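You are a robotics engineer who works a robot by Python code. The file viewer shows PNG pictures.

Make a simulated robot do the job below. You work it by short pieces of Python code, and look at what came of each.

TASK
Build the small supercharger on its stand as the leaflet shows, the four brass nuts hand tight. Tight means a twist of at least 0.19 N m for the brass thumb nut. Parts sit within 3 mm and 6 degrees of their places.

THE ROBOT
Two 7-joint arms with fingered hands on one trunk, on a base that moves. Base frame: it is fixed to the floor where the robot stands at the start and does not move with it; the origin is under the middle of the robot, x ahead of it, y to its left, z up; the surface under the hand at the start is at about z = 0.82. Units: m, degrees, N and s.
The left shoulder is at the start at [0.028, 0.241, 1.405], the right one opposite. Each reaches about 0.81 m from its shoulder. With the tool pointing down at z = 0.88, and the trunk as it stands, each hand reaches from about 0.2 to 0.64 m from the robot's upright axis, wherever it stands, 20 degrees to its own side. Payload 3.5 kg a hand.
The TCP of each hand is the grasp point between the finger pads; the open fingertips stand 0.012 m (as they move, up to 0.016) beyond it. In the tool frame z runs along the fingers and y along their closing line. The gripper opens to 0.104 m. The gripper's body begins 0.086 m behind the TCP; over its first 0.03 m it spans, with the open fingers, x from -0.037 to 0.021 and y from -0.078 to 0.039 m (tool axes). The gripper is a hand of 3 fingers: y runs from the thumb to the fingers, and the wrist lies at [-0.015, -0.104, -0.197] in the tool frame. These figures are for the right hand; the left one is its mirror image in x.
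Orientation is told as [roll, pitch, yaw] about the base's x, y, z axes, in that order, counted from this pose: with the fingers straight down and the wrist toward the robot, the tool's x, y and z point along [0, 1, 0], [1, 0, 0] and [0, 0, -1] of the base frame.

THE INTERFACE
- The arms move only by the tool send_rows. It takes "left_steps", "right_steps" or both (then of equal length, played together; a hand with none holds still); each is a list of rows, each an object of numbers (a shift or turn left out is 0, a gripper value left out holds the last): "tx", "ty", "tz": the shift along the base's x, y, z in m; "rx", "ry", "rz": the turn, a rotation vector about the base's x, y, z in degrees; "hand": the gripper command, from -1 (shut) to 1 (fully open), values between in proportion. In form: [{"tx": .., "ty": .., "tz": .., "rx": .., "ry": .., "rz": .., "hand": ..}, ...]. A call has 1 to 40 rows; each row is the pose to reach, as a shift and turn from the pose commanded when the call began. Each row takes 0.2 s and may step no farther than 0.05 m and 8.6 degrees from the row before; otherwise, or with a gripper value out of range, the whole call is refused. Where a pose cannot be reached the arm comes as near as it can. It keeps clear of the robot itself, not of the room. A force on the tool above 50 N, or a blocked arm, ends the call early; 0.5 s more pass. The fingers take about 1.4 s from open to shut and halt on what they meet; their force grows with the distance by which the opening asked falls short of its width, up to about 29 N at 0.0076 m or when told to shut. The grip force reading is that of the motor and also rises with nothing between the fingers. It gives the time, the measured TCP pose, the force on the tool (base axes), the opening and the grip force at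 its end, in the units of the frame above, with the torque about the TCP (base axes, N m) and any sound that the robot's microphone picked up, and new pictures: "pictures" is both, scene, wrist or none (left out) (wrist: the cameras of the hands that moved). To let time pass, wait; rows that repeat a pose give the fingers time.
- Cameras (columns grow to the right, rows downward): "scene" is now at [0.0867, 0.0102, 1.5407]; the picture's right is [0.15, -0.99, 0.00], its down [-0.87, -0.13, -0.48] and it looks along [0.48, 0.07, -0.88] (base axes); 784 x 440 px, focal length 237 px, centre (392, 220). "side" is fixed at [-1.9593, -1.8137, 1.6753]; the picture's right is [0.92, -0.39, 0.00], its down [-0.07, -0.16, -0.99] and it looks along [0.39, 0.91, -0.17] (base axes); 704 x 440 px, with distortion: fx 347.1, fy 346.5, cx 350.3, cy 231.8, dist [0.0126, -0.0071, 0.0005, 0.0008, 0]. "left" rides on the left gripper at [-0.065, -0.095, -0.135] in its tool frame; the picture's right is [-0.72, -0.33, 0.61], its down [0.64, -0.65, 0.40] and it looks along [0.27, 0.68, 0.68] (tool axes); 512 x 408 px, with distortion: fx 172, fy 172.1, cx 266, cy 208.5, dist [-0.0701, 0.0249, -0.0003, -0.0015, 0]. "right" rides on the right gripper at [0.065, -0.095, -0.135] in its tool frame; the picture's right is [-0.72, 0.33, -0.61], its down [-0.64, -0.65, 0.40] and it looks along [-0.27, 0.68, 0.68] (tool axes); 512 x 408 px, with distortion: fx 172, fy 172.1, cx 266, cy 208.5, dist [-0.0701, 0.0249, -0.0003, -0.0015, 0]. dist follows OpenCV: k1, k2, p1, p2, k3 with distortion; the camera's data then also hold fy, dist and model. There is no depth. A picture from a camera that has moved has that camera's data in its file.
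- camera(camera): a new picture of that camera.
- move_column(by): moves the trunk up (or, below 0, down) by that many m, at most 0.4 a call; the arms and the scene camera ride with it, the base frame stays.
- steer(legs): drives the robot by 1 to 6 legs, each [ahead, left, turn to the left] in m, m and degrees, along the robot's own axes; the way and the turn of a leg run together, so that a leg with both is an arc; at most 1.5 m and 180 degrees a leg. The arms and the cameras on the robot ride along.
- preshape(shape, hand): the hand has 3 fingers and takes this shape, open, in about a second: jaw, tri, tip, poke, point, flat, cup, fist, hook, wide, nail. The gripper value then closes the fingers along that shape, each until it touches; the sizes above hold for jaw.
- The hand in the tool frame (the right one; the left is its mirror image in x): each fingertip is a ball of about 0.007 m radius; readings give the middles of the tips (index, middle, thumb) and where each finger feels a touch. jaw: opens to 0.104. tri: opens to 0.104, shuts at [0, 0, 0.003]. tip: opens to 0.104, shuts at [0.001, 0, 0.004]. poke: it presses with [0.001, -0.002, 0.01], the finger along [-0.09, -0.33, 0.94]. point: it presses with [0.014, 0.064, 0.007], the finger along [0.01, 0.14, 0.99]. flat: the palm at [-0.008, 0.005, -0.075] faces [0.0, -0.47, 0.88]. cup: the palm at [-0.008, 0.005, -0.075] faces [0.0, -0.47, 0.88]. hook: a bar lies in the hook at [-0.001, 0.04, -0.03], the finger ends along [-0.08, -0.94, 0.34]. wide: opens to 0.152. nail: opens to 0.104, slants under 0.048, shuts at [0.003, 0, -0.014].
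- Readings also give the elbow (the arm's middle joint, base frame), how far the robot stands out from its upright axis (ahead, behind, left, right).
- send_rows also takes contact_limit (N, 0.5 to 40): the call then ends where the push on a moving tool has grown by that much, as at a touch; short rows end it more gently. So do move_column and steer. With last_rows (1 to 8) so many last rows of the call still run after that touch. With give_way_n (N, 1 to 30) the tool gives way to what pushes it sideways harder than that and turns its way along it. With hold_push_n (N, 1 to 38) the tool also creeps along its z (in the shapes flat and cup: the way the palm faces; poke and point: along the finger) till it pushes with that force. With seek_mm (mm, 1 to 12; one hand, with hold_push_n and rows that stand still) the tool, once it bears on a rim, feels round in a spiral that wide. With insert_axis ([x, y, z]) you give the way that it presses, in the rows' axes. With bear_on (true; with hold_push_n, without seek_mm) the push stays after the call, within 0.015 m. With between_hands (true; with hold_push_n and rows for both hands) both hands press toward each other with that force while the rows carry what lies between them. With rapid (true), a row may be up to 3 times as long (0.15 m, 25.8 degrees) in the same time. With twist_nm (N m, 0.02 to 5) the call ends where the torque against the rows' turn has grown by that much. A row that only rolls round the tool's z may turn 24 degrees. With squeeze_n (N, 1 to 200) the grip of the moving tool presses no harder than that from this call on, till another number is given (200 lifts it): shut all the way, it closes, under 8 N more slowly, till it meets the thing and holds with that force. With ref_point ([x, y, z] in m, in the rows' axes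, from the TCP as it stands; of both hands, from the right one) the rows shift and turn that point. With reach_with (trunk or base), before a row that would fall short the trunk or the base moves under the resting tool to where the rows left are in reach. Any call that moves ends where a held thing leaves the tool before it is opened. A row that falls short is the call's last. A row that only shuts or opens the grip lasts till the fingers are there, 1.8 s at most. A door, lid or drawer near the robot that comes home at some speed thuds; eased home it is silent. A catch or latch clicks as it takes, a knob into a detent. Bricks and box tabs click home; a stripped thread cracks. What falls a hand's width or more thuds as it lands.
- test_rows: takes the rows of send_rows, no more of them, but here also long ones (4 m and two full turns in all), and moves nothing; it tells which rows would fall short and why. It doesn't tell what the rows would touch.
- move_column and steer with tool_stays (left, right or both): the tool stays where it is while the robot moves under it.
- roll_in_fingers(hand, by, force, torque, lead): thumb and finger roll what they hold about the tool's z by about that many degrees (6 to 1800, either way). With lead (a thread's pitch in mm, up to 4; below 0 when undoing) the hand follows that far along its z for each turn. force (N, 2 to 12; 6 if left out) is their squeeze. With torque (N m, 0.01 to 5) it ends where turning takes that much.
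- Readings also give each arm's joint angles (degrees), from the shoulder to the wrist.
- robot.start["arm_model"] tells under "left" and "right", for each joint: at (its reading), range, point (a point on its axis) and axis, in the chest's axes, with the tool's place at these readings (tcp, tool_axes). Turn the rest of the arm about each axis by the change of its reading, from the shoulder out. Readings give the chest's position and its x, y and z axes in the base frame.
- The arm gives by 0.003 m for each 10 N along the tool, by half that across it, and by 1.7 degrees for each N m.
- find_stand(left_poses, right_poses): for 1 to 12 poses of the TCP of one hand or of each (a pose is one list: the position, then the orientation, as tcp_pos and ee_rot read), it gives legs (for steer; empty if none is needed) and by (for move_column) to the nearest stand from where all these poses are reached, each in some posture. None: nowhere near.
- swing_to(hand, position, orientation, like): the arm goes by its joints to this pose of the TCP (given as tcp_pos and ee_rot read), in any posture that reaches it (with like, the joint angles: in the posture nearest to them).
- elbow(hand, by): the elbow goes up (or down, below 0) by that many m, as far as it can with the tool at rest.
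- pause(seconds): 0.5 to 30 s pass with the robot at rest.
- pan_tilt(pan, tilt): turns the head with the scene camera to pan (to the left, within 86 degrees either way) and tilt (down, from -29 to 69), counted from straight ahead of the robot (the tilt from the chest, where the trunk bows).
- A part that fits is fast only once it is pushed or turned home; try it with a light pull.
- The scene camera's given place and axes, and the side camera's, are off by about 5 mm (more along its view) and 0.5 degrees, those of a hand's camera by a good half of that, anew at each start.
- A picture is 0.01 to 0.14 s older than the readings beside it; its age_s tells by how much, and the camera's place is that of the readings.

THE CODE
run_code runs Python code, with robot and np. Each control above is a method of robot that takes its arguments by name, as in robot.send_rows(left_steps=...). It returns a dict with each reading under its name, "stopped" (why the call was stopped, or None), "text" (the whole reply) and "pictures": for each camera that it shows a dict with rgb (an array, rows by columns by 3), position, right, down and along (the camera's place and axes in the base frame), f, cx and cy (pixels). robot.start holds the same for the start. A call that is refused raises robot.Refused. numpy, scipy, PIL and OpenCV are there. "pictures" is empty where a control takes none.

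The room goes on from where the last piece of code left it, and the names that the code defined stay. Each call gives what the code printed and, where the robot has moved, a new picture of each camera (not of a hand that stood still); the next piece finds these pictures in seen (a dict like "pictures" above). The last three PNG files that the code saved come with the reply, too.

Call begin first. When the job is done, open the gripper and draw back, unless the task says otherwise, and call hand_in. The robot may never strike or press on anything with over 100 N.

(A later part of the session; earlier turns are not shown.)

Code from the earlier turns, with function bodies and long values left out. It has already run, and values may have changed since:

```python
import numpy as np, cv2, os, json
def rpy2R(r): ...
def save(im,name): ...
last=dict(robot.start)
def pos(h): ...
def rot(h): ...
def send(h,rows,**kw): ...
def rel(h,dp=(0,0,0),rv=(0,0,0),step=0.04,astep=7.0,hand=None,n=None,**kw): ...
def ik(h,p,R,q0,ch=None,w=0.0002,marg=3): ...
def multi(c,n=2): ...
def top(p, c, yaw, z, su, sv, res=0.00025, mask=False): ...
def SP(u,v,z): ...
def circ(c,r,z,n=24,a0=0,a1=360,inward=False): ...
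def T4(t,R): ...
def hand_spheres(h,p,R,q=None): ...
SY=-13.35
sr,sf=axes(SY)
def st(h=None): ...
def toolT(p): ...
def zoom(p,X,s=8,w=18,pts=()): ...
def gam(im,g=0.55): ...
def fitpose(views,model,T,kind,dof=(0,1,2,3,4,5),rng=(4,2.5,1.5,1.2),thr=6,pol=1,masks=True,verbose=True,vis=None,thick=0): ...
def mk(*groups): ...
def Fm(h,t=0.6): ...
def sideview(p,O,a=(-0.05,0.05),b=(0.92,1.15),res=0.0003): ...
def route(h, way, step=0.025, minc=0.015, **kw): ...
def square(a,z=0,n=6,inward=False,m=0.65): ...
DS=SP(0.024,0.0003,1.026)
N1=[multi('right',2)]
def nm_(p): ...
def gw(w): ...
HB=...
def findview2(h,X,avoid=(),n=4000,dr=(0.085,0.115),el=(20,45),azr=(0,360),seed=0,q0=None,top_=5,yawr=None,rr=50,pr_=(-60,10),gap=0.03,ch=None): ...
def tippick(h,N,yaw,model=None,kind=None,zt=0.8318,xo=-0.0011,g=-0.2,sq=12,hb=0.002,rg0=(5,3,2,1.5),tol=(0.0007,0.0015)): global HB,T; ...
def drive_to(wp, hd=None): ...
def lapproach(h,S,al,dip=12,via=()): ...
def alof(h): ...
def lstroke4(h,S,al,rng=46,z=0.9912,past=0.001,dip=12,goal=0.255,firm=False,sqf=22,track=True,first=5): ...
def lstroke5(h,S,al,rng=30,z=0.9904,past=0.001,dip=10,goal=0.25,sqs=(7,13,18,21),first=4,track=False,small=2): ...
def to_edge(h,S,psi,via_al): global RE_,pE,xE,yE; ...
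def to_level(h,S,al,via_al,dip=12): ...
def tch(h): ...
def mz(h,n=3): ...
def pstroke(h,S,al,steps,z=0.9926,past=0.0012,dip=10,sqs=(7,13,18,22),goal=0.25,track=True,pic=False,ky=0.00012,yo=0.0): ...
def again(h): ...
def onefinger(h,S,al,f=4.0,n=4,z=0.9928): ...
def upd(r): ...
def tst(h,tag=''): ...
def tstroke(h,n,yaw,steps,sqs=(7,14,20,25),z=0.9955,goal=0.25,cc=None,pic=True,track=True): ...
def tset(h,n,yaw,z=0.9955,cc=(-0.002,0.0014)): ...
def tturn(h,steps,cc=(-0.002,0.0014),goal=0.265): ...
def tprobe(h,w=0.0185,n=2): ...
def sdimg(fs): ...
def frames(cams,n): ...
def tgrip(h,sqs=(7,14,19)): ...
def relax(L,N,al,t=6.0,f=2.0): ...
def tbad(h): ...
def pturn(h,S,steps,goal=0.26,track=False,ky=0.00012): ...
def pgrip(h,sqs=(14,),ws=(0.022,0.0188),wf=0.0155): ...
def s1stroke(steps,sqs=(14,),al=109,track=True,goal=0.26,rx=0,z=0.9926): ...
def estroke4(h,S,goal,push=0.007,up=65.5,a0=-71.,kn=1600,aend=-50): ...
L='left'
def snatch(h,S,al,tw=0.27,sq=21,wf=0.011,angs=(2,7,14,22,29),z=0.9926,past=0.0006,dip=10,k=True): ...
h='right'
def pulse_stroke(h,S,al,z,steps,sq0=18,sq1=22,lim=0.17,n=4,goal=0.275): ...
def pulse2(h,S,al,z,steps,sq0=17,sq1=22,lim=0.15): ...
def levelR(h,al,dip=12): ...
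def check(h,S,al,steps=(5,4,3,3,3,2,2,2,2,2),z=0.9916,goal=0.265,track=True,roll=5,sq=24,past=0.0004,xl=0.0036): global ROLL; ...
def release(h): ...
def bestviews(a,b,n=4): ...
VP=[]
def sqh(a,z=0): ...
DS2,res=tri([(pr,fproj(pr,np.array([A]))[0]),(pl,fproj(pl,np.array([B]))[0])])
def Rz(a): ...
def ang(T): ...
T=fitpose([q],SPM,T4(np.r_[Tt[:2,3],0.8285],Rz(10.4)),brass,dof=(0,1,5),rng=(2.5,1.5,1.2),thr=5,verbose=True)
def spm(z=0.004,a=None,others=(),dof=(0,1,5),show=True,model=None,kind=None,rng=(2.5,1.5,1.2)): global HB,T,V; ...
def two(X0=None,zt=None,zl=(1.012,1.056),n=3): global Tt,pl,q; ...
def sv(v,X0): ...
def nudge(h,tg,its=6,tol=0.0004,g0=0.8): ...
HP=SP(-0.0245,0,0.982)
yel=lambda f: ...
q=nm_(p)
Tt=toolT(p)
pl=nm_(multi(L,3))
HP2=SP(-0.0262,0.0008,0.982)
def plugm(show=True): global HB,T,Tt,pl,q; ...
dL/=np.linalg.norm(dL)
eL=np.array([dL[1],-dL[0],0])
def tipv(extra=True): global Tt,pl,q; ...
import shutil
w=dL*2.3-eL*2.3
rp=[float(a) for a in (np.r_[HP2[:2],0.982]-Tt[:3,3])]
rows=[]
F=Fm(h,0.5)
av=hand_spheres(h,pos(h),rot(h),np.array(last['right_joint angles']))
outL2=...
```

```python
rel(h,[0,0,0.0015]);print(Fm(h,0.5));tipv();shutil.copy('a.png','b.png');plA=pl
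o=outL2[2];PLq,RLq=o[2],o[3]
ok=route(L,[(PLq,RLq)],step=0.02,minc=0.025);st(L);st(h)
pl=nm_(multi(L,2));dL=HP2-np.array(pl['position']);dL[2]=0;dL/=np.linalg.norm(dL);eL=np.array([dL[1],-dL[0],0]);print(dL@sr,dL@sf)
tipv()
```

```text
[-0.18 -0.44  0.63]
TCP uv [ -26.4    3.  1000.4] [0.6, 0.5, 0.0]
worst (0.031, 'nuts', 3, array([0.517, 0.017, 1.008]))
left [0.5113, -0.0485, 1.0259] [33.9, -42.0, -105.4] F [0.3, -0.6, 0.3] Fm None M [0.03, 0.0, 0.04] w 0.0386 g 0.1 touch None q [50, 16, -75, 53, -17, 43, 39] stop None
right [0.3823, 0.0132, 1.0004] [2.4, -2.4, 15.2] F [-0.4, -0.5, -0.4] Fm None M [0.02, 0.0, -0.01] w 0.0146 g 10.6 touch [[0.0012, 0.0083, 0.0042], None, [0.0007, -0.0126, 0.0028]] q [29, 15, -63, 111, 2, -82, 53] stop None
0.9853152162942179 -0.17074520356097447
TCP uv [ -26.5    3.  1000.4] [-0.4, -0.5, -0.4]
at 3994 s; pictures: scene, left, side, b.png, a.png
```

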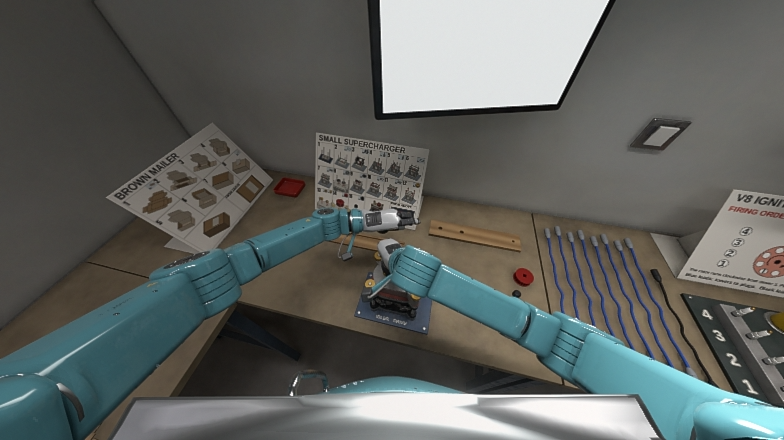

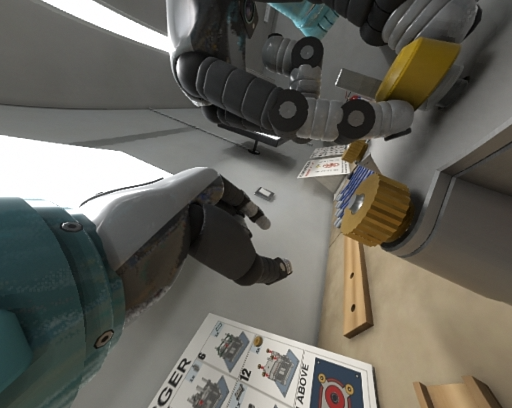

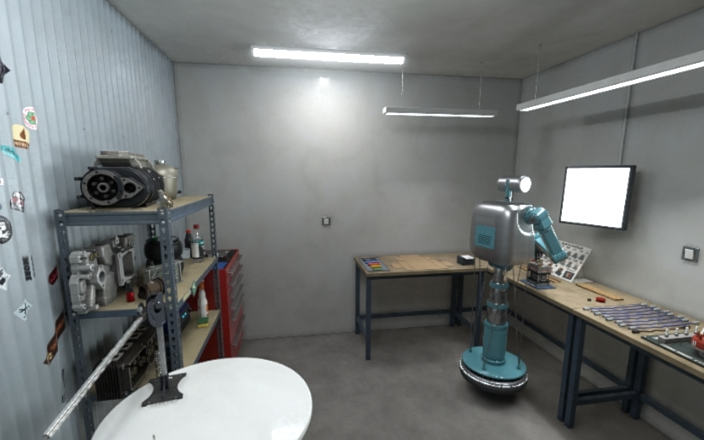

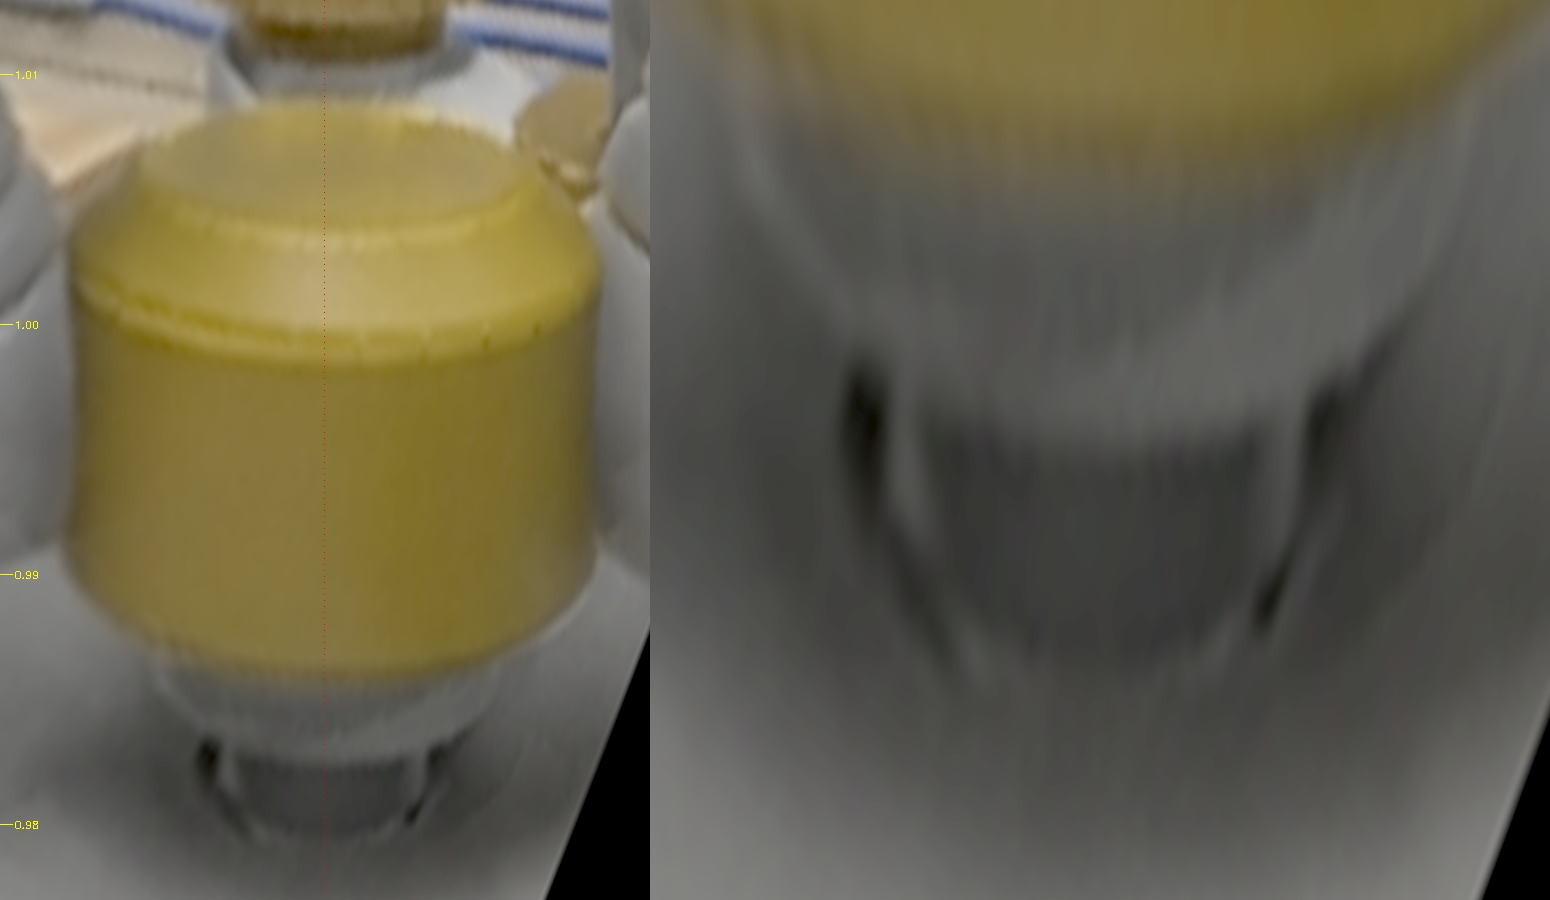

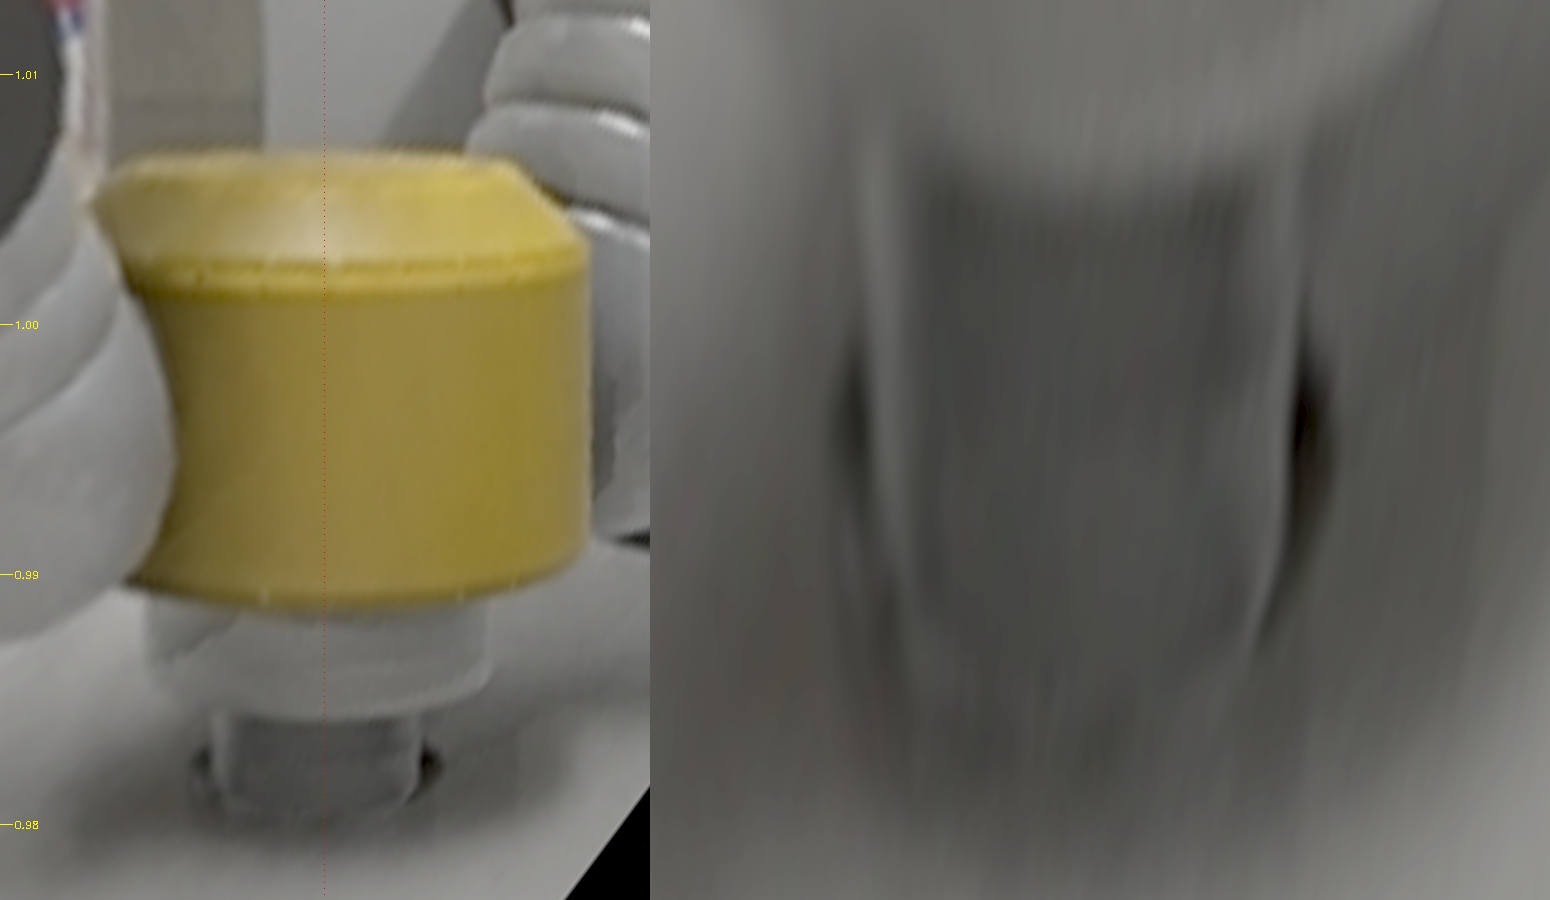

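```python
r=send(h,[{}]*8,hold_push_n=11,squeeze_n=15);st(h);tipv();print([l for l in last['text'].split('\n') if 'sound' in l.lower() or 'click' in l.lower()])
```

```text
>> heard: snap |
right [0.3826, 0.0123, 0.997] [2.5, -2.4, 15.2] F [-1.2, -0.9, 8.0] Fm [-1.53, -0.97, 8.42] M [0.0, 0.01, 0.0] w 0.0165 g 14.5 touch [[-0.0001, 0.0092, 0.0036], None, [0.0004, -0.013, 0.0019]] q [28, 15, -63, 110, 2, -81, 53] stop None
TCP uv [-27.4   3.1 996. ] [-1.2, -0.9, 8.0]
[]
at 3995 s; pictures: scene, right, side, a.png
```

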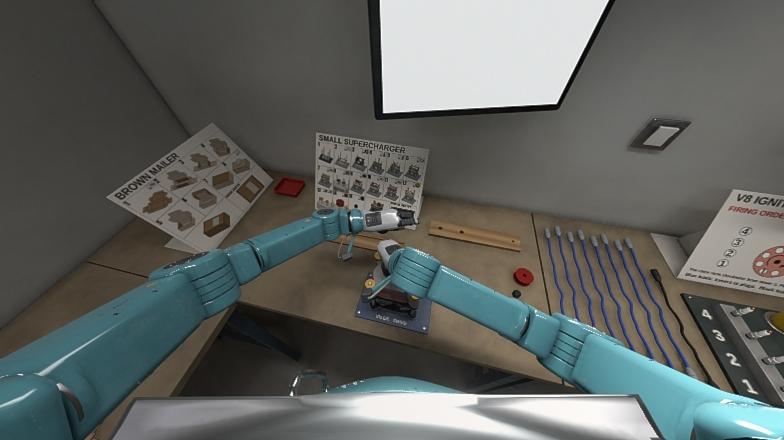

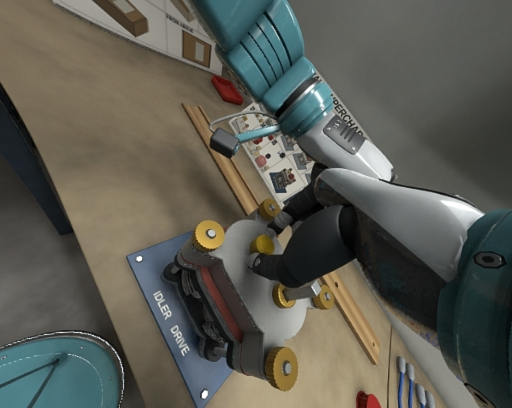

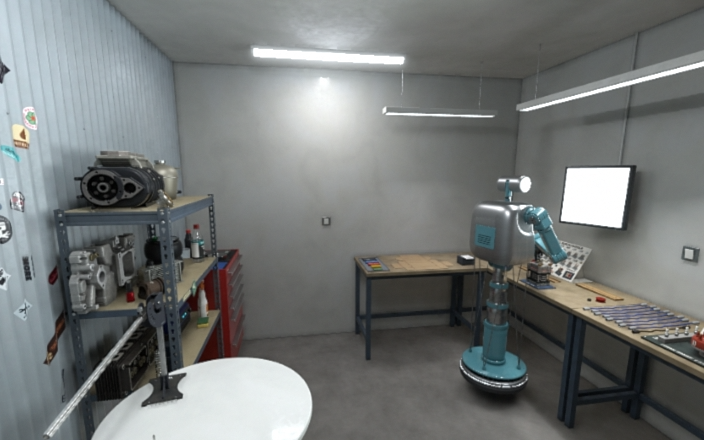

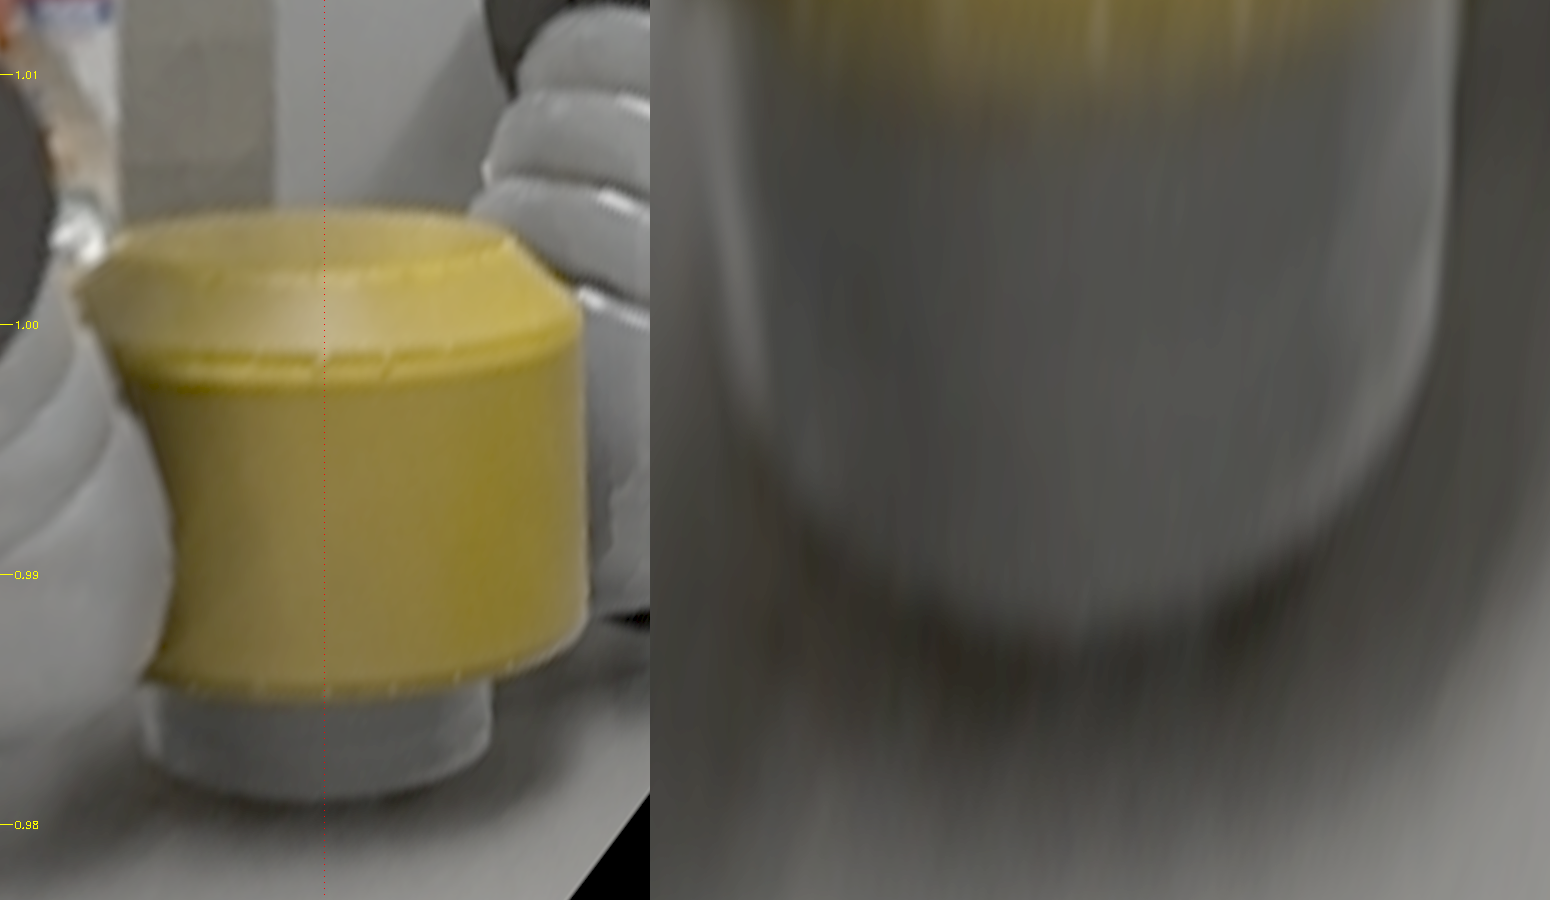

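```python
r=send(h,[{}]*5,hold_push_n=12);st(h)
rel(h,[0,0,0.003]);st(h)
send(h,[{'hand':gw(0.034)}]*3);st(h)
rel(h,[0,0,0.03],step=0.008,contact_limit=4);st(h)
pl=nm_(multi(L,4));save(gam(sideview(pl,HP2,a=(-0.02,0.02),b=(0.975,1.01),res=0.00004),0.6),'a.png')
```

```text
right [0.3818, 0.0131, 0.9964] [2.5, -2.5, 15.2] F [-2.4, -2.4, 12.0] Fm [-2.0, -1.73, 9.99] M [-0.06, 0.05, -0.01] w 0.0165 g 15.0 touch [[0.0001, 0.0095, 0.0039], None, [0.0012, -0.0134, 0.0013]] q [28, 15, -63, 110, 2, -81, 53] stop None
right [0.3818, 0.0129, 0.9968] [2.5, -2.4, 15.2] F [-0.8, 0.0, 6.9] Fm None M [-0.02, 0.02, 0.01] w 0.0162 g 15.2 touch [[-0.0002, 0.0095, 0.0048], None, [0.0006, -0.0134, 0.0017]] q [28, 15, -63, 110, 2, -81, 53] stop None
right [0.3821, 0.0126, 0.9976] [2.5, -2.2, 15.1] F [-0.9, 1.2, -0.4] Fm [0.12, 0.35, 0.39] M [0.0, 0.03, -0.01] w 0.0365 g 0.1 touch None q [28, 15, -63, 110, 2, -82, 53] stop None
right [0.3833, 0.0127, 1.0214] [2.5, -2.3, 15.1] F [-0.1, -0.9, 0.3] Fm None M [0.01, 0.0, 0.0] w 0.0365 g 0.0 touch None q [30, 14, -61, 113, 3, -86, 52] stop None
at 4001 s; pictures: scene, right, side, a.png
```

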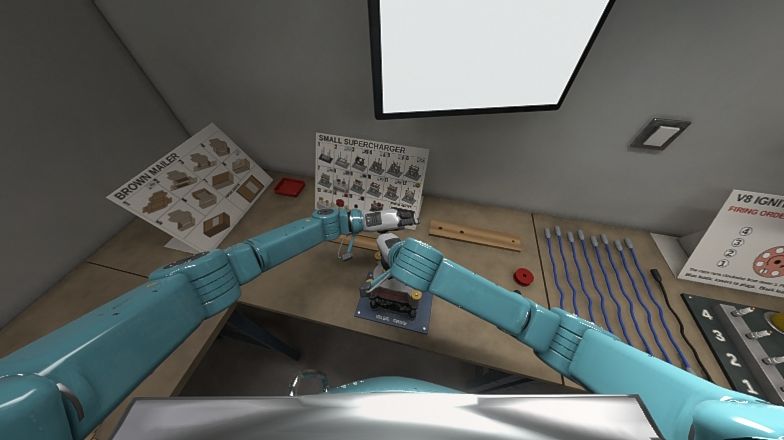

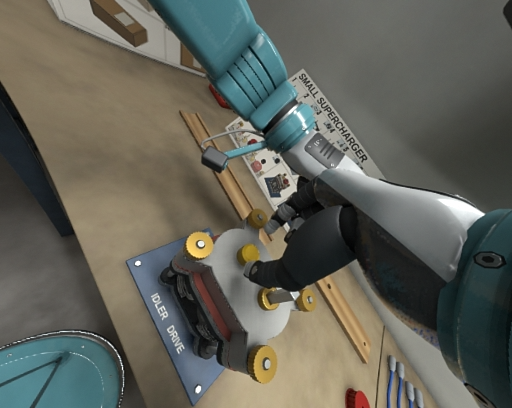

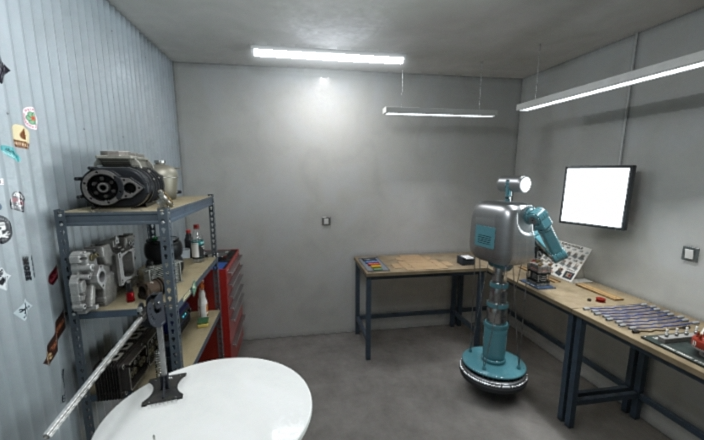

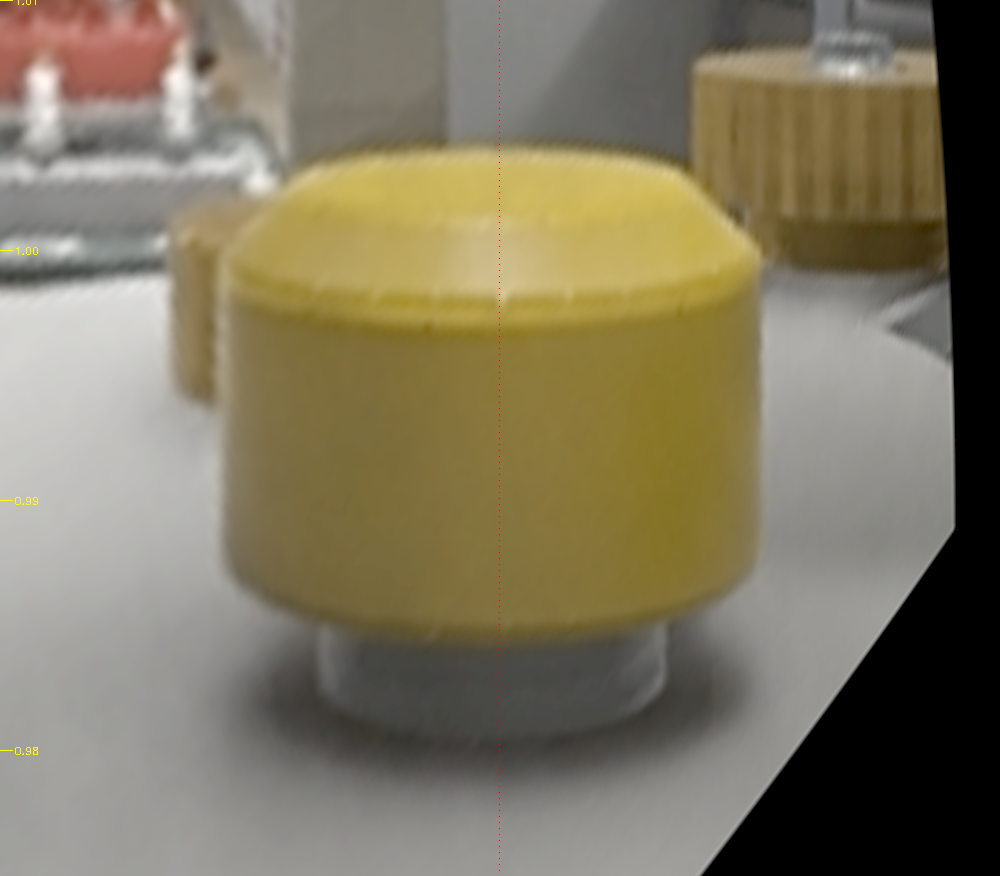

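```python
ok=route(h,[(np.r_[HP[:2],1.068],[0,0,15]),(np.array([0.40,-0.16,1.068]),[0,0,15]),(np.array([0.44,-0.33,0.96]),[0,0,10])],step=0.03,minc=0.008);st(h)
upd(robot.preshape(shape='tri',hand=h));send(h,[{'hand':gw(0.078)}]*4);st(h);print(last['right_fingertips'])
VQ=[]
for P,yw in [((0.50,-0.45,0.905),0),((0.505,-0.43,0.90),20),((0.46,-0.44,0.90),-15),((0.445,-0.42,0.90),6)]:
    if not route(h,[(np.array(P),[0,0,yw])],step=0.03,minc=0.02): continue
    st(h);VQ.append(nm_(multi(h,3)))
save(np.hstack([gam(top(v,(0.441,-0.425),0,0.843,0.036,0.036,res=0.00015),0.7) for v in VQ]),'a.png')
```

```text
worst (0.043, 'drive', 1, array([0.381, 0.012, 1.045]))
right [0.4407, -0.3293, 0.9614] [0.2, 0.2, 9.7] F [0.3, -0.3, 0.0] Fm None M [0.02, 0.04, -0.01] w 0.0367 g 0.0 touch None q [16, 56, -36, 102, 38, -47, 28] stop None
right [0.4407, -0.3291, 0.9614] [0.2, 0.2, 9.7] F [-0.4, -0.4, -0.3] Fm [0.03, -0.47, 0.26] M [0.01, -0.03, -0.01] w 0.0776 g 0.1 touch None q [16, 56, -36, 102, 37, -47, 28] stop None
[[0.0093, 0.0469, 0.004], [-0.0089, 0.0469, 0.004], [0.0001, -0.047, 0.0027]]
worst (0.205, 'wall', 2, array([ 0.5  , -0.45 ,  0.905]))
goto err [-0.0035  0.001   0.0024] [-0.4 -0.  -0.1]
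right [0.5035, -0.451, 0.9026] [0.4, 0.0, 0.1] F [-0.3, -0.2, -0.3] Fm None M [-0.01, -0.03, -0.01] w 0.0776 g 0.1 touch None q [28, 48, -39, 63, 57, -33, 3] stop None
worst (0.204, 'wall', 2, array([ 0.504, -0.44 ,  0.901]))
right [0.503, -0.4293, 0.899] [-0.4, -0.2, 19.9] F [0.0, -0.1, 0.0] Fm None M [-0.05, 0.02, -0.03] w 0.0776 g 0.1 touch None q [31, 46, -40, 56, 81, -36, -37] stop None
worst (0.218, 'wall', 2, array([ 0.492, -0.432,  0.899]))
right [0.4595, -0.4416, 0.901] [0.1, 0.0, -15.1] F [-0.4, 0.5, -1.0] Fm None M [-0.01, 0.01, -0.01] w 0.0776 g 0.0 touch None q [14, 51, -31, 81, 28, -42, 41] stop None
worst (0.249, 'nuts', 9, array([ 0.452, -0.431,  0.901]))
right [0.4442, -0.4198, 0.8999] [-0.4, -0.1, 6.0] F [-0.9, 0.4, 0.5] Fm None M [0.02, 0.0, 0.04] w 0.0776 g 0.1 touch None q [17, 58, -41, 81, 49, -30, 16] stop None
at 4013 s; pictures: scene, right, side, a.png
```

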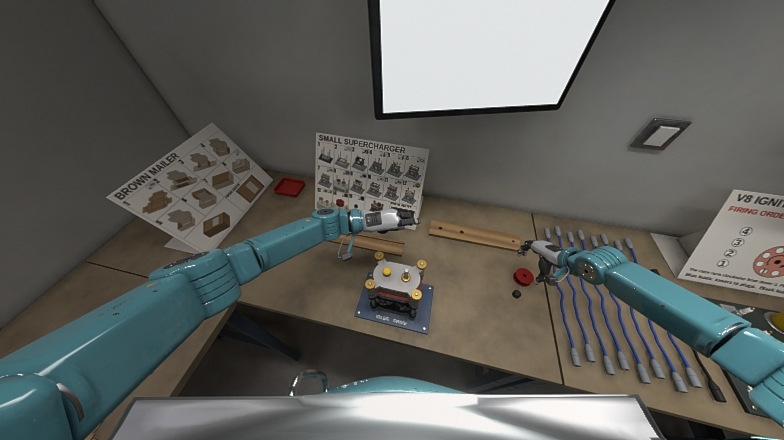

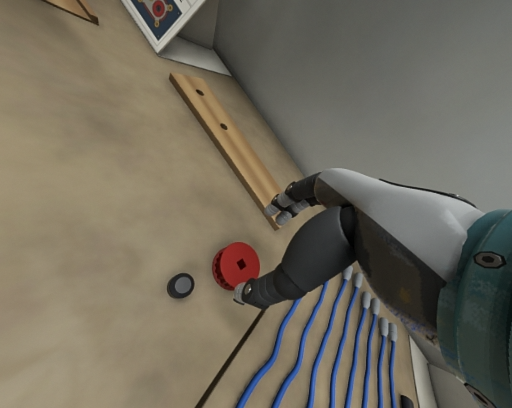

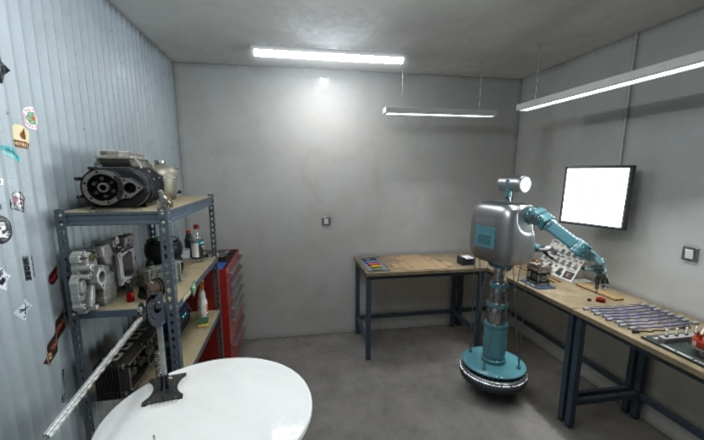

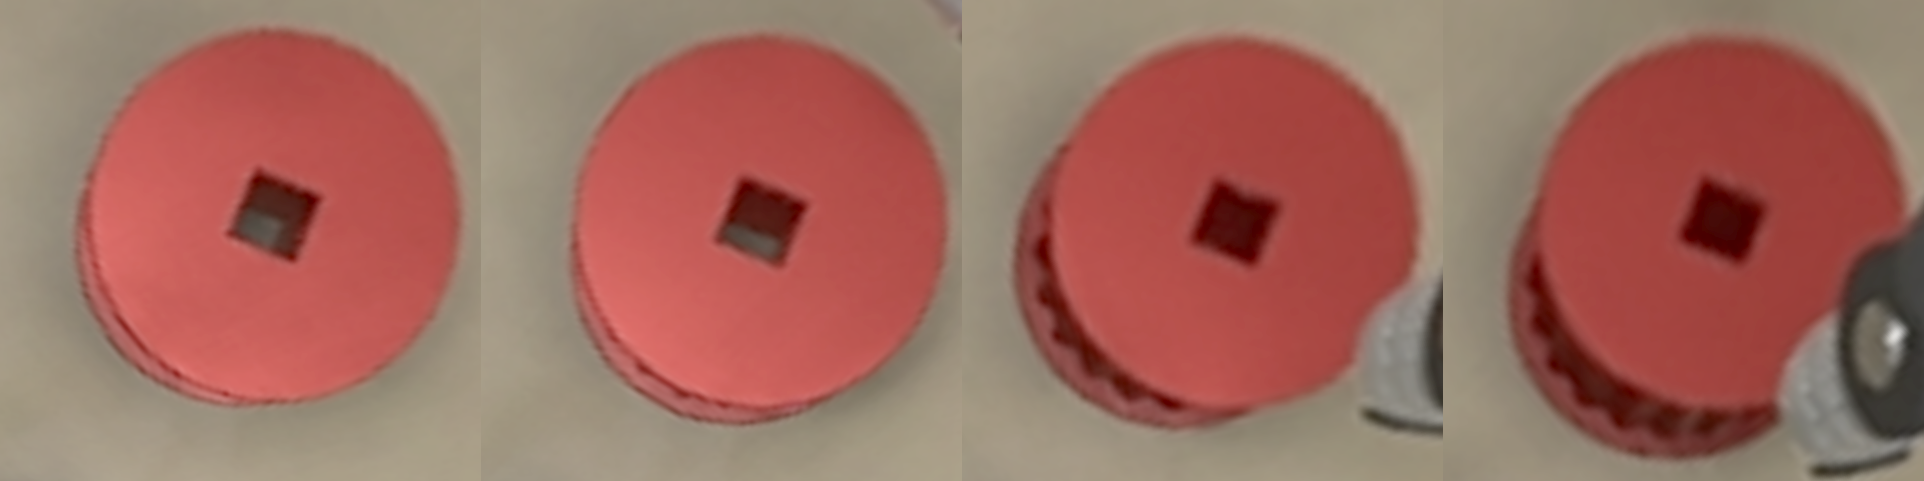

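```python
redk=lambda f:(f[...,0]-f[...,1])/(f.sum(2)/3+20)*120
rr_=lambda f:f[...,0]*0.6
for H_ in (0.022,0.024):
    PO=mk(([circ((0,0),0.0279,-H_/2,n=60)],H_-0.001,1))
    Tp=fitpose(VQ+VP[:3],PO,T4([0.4445,-0.431,0.8435],np.eye(3)),redk,dof=(0,1,2),rng=(3,2,1.5,1.2),thr=5)
PH=mk((square(0.0054,-0.0004,n=7,inward=True,m=0.7),0,1))
for V_ in (VQ+VP[:1]+VP[2:3],VQ[:1],VQ[1:2],VQ[2:3],VQ[3:4]):
    t=fitpose(V_,PH,T4([0.4442,-0.431,0.8435],Rz(-23)),rr_,dof=(0,1,5)+((2,) if len(V_)>1 else()),rng=(2,1.5,1.2),thr=4,verbose=False);print(t[:3,3].round(4),round(ang(t),1))
CM=mk(([circ((0,0),0.0112,-0.006,n=40)],0.012,1))
Tc=fitpose(VP+VQ[2:],CM,T4([0.3895,-0.3905,0.832],np.eye(3)),'dark',dof=(0,1,2),rng=(3,2,1.5,1.2),thr=5)
save(np.hstack([gam(sideview(nm_(p),Tp[:3,3],a=(-0.032,0.032),b=(0.80,0.864),res=0.0001)[:640,:640],0.7) for p in N1[3:5]]+[gam(sideview(nm_(N1[4]),Tc[:3,3],a=(-0.016,0.016),b=(0.812,0.844),res=0.00005)[:640,:640],0.6)]),'a.png')
```

```text
pos [ 0.4445 -0.4304  0.8423] yaw 90.00 tilt(x,y) 0.00 0.00 uv [390.5 165.4] n [60, 48, 55, 53, 46, 50, 60] mad 0.40 sd [0.1  0.15 0.32]
pos [ 0.4445 -0.4303  0.8433] yaw 90.00 tilt(x,y) 0.00 0.00 uv [390.3 165.4] n [59, 50, 56, 54, 46, 50, 59] mad 0.37 sd [0.1  0.13 0.28]
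[ 0.4445 -0.4311  0.8422] -22.3
[ 0.4446 -0.4301  0.8435] -22.0
[ 0.4437 -0.431   0.8435] -22.6
[ 0.4436 -0.4299  0.8435] -22.0
[ 0.4438 -0.431   0.8435] -21.4
pos [ 0.3894 -0.3925  0.8315] yaw 90.00 tilt(x,y) 0.00 0.00 uv [366.3 103.1] n [39, 35, 33, 40, 26, 31] mad 0.36 sd [0.08 0.16 0.46]
at 4013 s; pictures: a.png
```

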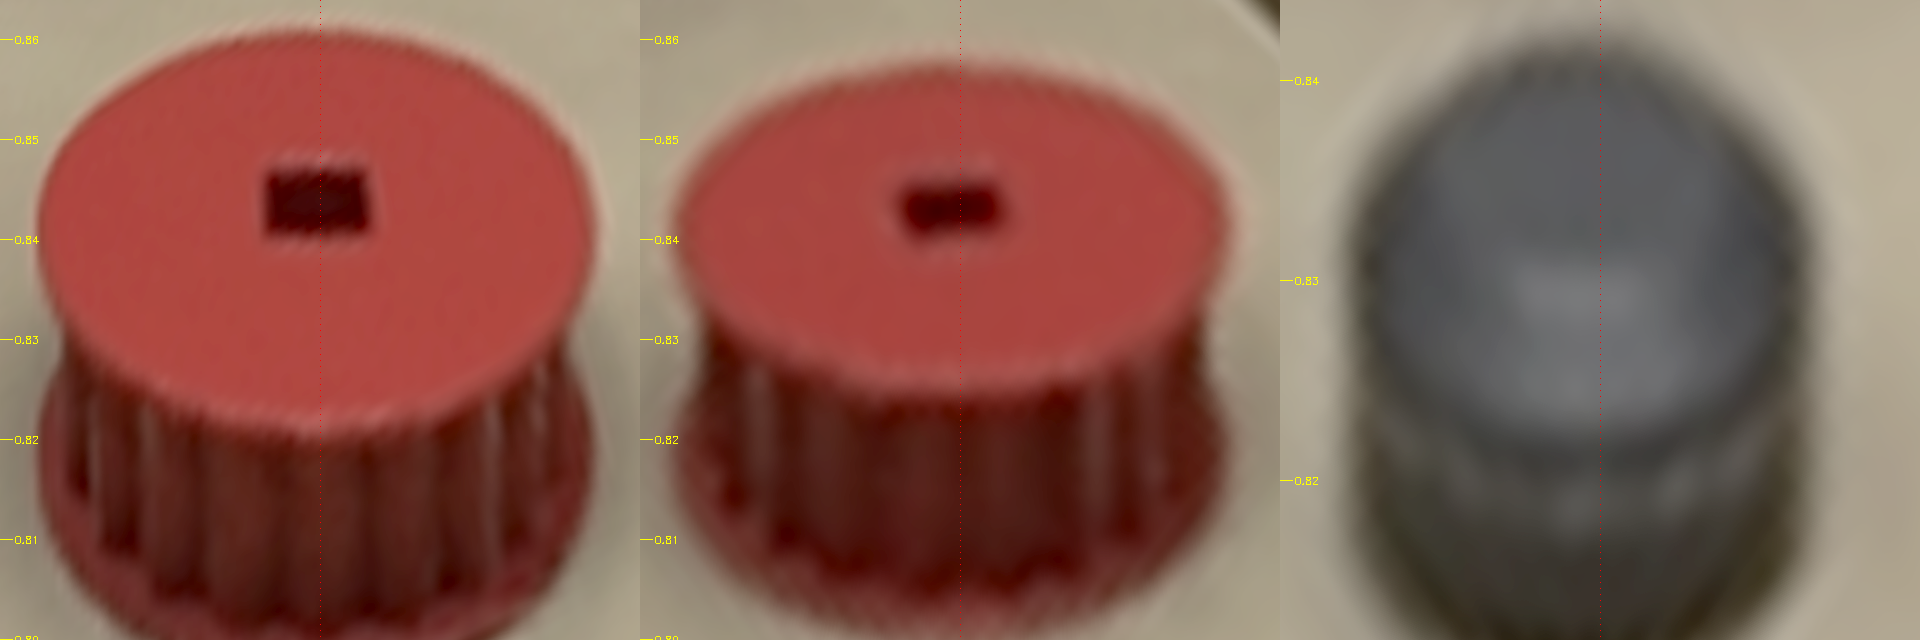

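```python
PO=mk(([circ((0,0),0.0279,-0.0115,n=60)],0.022,1))
CP=np.array([0.4444,-0.4305,0.843])
ok=tippick(h,CP,-6,model=PO,kind=redk,zt=0.8392,xo=0.0,g=gw(0.073),sq=12,hb=0.004,tol=(0.0009,0.0013)); print(ok)
```

```text
worst (0.245, 'nuts', 9, array([ 0.444, -0.43 ,  0.879]))
pos [ 0.4449 -0.4301  0.843 ] yaw 90.00 tilt(x,y) 0.00 0.00 uv [390.  165.7] n [58] mad 0.12 sd [0.03 0.03]
in hand [-2.6  0.1 -1. ] dz -2.8 [-0.1, -0.9, -0.4]
in hand [-0.6 -0.2 -2.4] dz -1.4 [0.2, -0.2, 0.5]
in hand [-0.7 -0.1 -3.5] dz -0.3 [-0.4, 0.2, 0.1]
right [0.445, -0.4307, 0.8391] [0.0, -0.3, -6.2] F [0.1, 0.3, 0.6] Fm [-0.05, 0.01, -0.01] M [0.01, -0.03, -0.01] w 0.0434 g 11.6 touch [[0.0082, 0.0239, 0.001], [-0.0081, 0.0221, 0.003], [0.002, -0.0269, -0.0021]] q [15, 46, -37, 69, 34, -27, 28] stop None
[[0.0088, 0.0276, 0.0039], [-0.0092, 0.0271, 0.0041], [0.0, -0.0311, 0.0032]]
right [0.4448, -0.4316, 0.8695] [-0.2, 0.3, -6.1] F [0.9, -0.6, -0.7] Fm None M [-0.04, -0.02, 0.01] w 0.0427 g 11.8 touch [[0.0074, 0.0236, 0.001], [-0.0064, 0.0217, 0.0041], [0.0014, -0.0268, -0.0006]] q [13, 50, -35, 76, 34, -32, 30] stop None
pos [ 0.4433 -0.4306  0.8734] yaw 90.00 tilt(x,y) 0.00 0.00 uv [390.9 164.3] n [40] mad 0.31 sd [0.19 0.15]
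[ 0.144  -1.2961 -3.9943]
True
at 4022 s; pictures: scene, right, side, a.png
```

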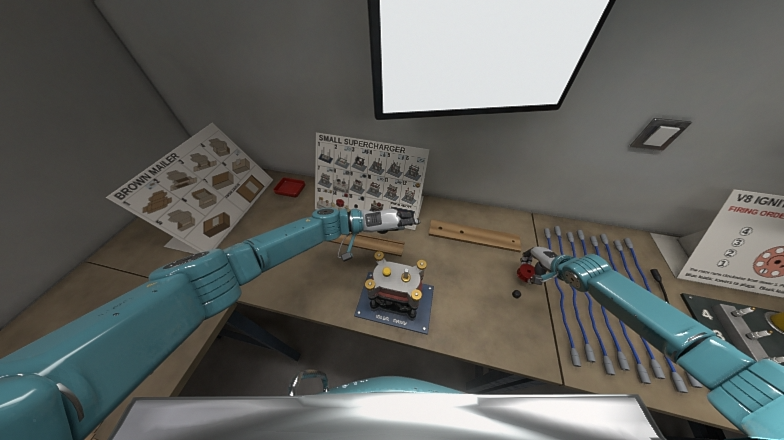

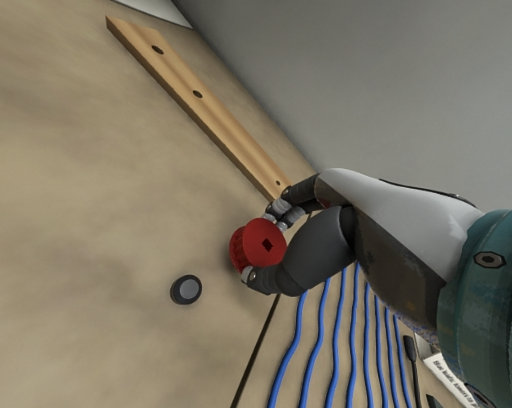

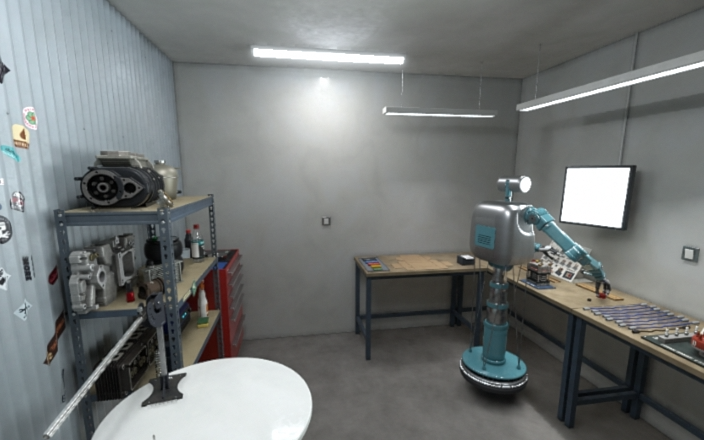

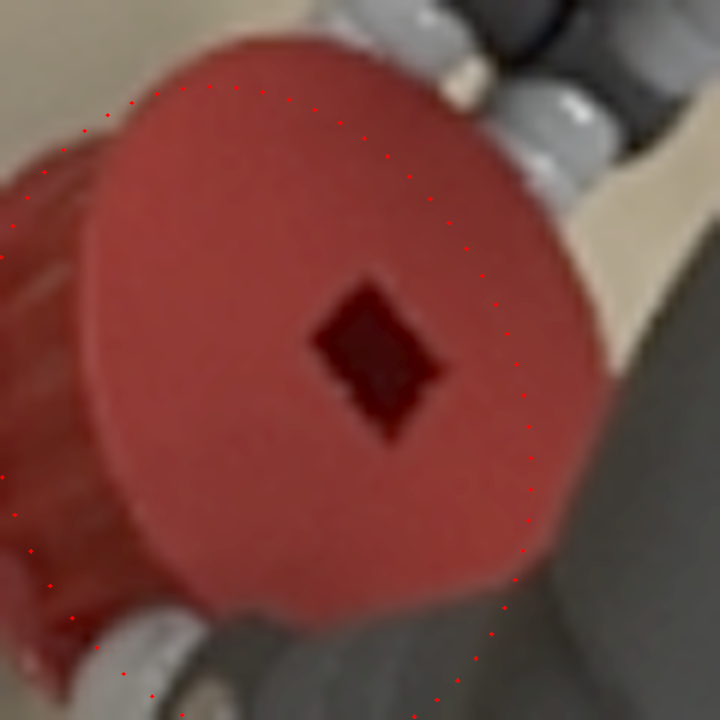

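```python
av=[]
for z in (1.065,1.04,1.012):
    P=np.r_[DS[:2],z];R=rpy2R([0,0,3]);q_,e=ik(h,P,R,np.array([39,20,-69,121,8,-102,71.]));av+=hand_spheres(h,P,R,q_)
outL=findview2(L,SP(0.024,0,1.025),avoid=av,n=8000,dr=(0.13,0.18),el=(-3,10),azr=(62,92),rr=60,pr_=(-80,0),yawr=(-110,-20),top_=10,gap=0.025)
```

```text
[3402 2450 1076  645  459    0    0]
0.13 [ 0.524 -0.028  1.01 ] [ -1. -51. -63.] [ 44.  17. -69.  55.  -6.  32.  50.] [444.  77.] 0.031 cam uv [-0.106 -0.005  1.024] el -1 az 79
0.131 [ 0.499 -0.036  1.048] [ 28. -55. -91.] [ 39.  20. -64.  65.  -9.  37.  36.] [386. 120.] 0.024 cam uv [-0.106 -0.017  1.021] el -2 az 84
0.134 [ 0.503 -0.066  1.036] [  27.  -48. -103.] [ 51.  12. -75.  46. -14.  49.  43.] [377.  99.] 0.032 cam uv [-0.109  0.019  1.026] el 0 az 69
0.132 [ 0.482 -0.056  1.032] [ -0. -54. -79.] [ 48.  16. -76.  52.  -9.  46.  56.] [386. 166.] 0.03 cam uv [-0.107 -0.012  1.036] el 5 az 82
0.133 [ 0.499 -0.055  1.062] [  26.  -61. -100.] [ 46.  12. -68.  46.  -8.  56.  41.] [415. 130.] 0.035 cam uv [-0.108  0.007  1.024] el -0 az 74
0.135 [ 0.523 -0.058  1.04 ] [ 22. -47. -93.] [ 52.  14. -75.  51. -14.  40.  48.] [429.  73.] 0.039 cam uv [-0.108  0.022  1.041] el 7 az 67
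0.131 [ 0.509 -0.078  1.022] [  3. -45. -86.] [ 57.   3. -80.  30. -15.  55.  61.] [434. 111.] 0.037 cam uv [-0.101  0.032  1.047] el 10 az 62
0.13 [ 0.505 -0.013  1.085] [  53.  -54. -101.] [ 30.  23. -54.  78.  -6.  29.  14.] [412.  82.] 0.023 cam uv [-0.104 -0.023  1.026] el 0 az 87
0.134 [ 0.478 -0.059  1.053] [  4. -58. -85.] [ 48.  16. -74.  52.  -8.  50.  53.] [398. 183.] 0.041 cam uv [-0.108 -0.01   1.042] el 7 az 81
0.131 [ 0.506 -0.077  1.036] [  5. -51. -88.] [ 55.   4. -77.  30. -13.  59.  57.] [436. 127.] 0.036 cam uv [-0.103  0.028  1.044] el 8 az 64
at 4022 s; pictures: none, as the robot has not moved
```

```python
o=outL[3];PLr,RLr=o[2],o[3]
ok=route(L,[(PLr+[0.005,0,0.004],RLr)],step=0.02,minc=0.022);st(L)
pl0=nm_(multi(L,3))
ok=ok and route(h,[(np.array([0.43,-0.30,0.90]),[0,0,3]),(np.array([0.40,-0.19,1.0]),[0,0,3]),(np.array([0.39,-0.15,1.065]),[0,0,3]),(np.r_[DS2[:2],1.062],[0,0,3])],step=0.025,minc=0.008);st(h)
def pulm(show=True,zl=(0.995,1.075)):
    global T,HB,q,pl,Tt
    p=multi(h,2);q=nm_(p);Tt=toolT(p);pl=nm_(multi(L,2))
    T0=Tt@HB
    T=fitpose([q,pl],PF,T0,redk,dof=(0,1,2,3,4),rng=(4,3,2,1.5),thr=5,vis=pvis);obs=fitpose.obs
    Th=fitpose([q],PH,T,rr_,dof=(0,1,5),rng=(2,1.5,1.2),thr=4,verbose=False)
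    T=T4(T[:3,3],Th[:3,:3]);HB=np.linalg.inv(Tt)@T
    B=T[:3,3]-T[:3,2]*0.023;e=DS2-B
    print('in hand',(HB[:3,3]*1000).round(1),'err uv (bottom)',round(e@sr*1000,1),round(e@sf*1000,1),'bottom z',B[2].round(4),'ang-SY',round(ang(T)-SY,1),'tilt u,v',np.degrees([T[:3,2]@sr,T[:3,2]@sf]).round(1),'hole-outer',((Th[:3,3]-T[:3,3])*1000).round(1),last['right_wrist_force'])
    if show:
        a=gam(sideview(pl,DS2,a=(-0.04,0.04),b=zl,res=0.0001),0.65)[:800,:800]
        save(np.hstack([a,gam(zoom(q,T[:3,3]-[0,0,0.015],s=8,w=50,pts=obs[0][1]@T[:3,:3].T+T[:3,3]),0.7)]),'a.png')
    return e
PF=mk(([circ((0,0),0.0279,-0.001,n=60)],0.0016,1),([circ((0,0),0.0279,-0.022,n=60)],0.0016,1))
def pvis(p,P,N,T):
    c=np.array(p['position']);fc=((c-P)*N).sum(1)>0;up=((P-T[:3,3])@T[:3,2])>-0.011;hc=(c-T[:3,3])@T[:3,2]
    ok=np.zeros(len(P),bool)
    ok[up]=(~fc[up]) if hc>0 else fc[up]
    ok[~up]=(fc[~up]) if hc>-0.023 else ~fc[~up]
    return ok
HB=np.linalg.inv(T4([0,0,0],rpy2R([0,0,-6])))@T4([-0.001,0,0.004],Rz(-22))
e=pulm()
```

```text
worst (0.036, 'nuts', 5, array([ 0.487, -0.056,  1.036]))
left [0.4879, -0.0555, 1.036] [-0.2, -53.7, -79.1] F [-0.7, 0.1, 0.4] Fm None M [0.04, 0.02, -0.03] w 0.0386 g 0.1 touch None q [49, 15, -76, 51, -9, 47, 56] stop None
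worst (0.045, 'drive', 1, array([ 0.369, -0.037,  1.062]))
goto err [-0.0042  0.0002  0.    ] [ 0.4  0.3 -0.4]
goto err [ 0.0053 -0.0017 -0.001 ] [-0.2 -0.   0.1]
right [0.3709, -0.0362, 1.0615] [-0.4, 0.2, 2.9] F [0.4, -0.7, -1.5] Fm None M [-0.02, 0.0, 0.01] w 0.0418 g 12.1 touch [[0.0084, 0.0239, 0.0011], [-0.0077, 0.0208, 0.0026], [0.001, -0.0282, -0.0019]] q [27, 13, -55, 123, -1, -104, 53] stop None
pos [ 0.3711 -0.0352  1.0655] yaw 77.03 tilt(x,y) 3.79 3.52 uv [22.9  2.7] n [41, 28] mad 0.31 sd [0.19 0.25 0.21 0.56 0.22]
in hand [ 1.2 -0.3 -4.3] err uv (bottom) 0.4 -0.7 bottom z 1.0425 ang-SY -4.7 tilt u,v [-4.   3.2] hole-outer [ 0.2 -1.5  0. ] [0.4, -0.7, -1.5]
at 4029 s; pictures: scene, right, left, side, a.png
```

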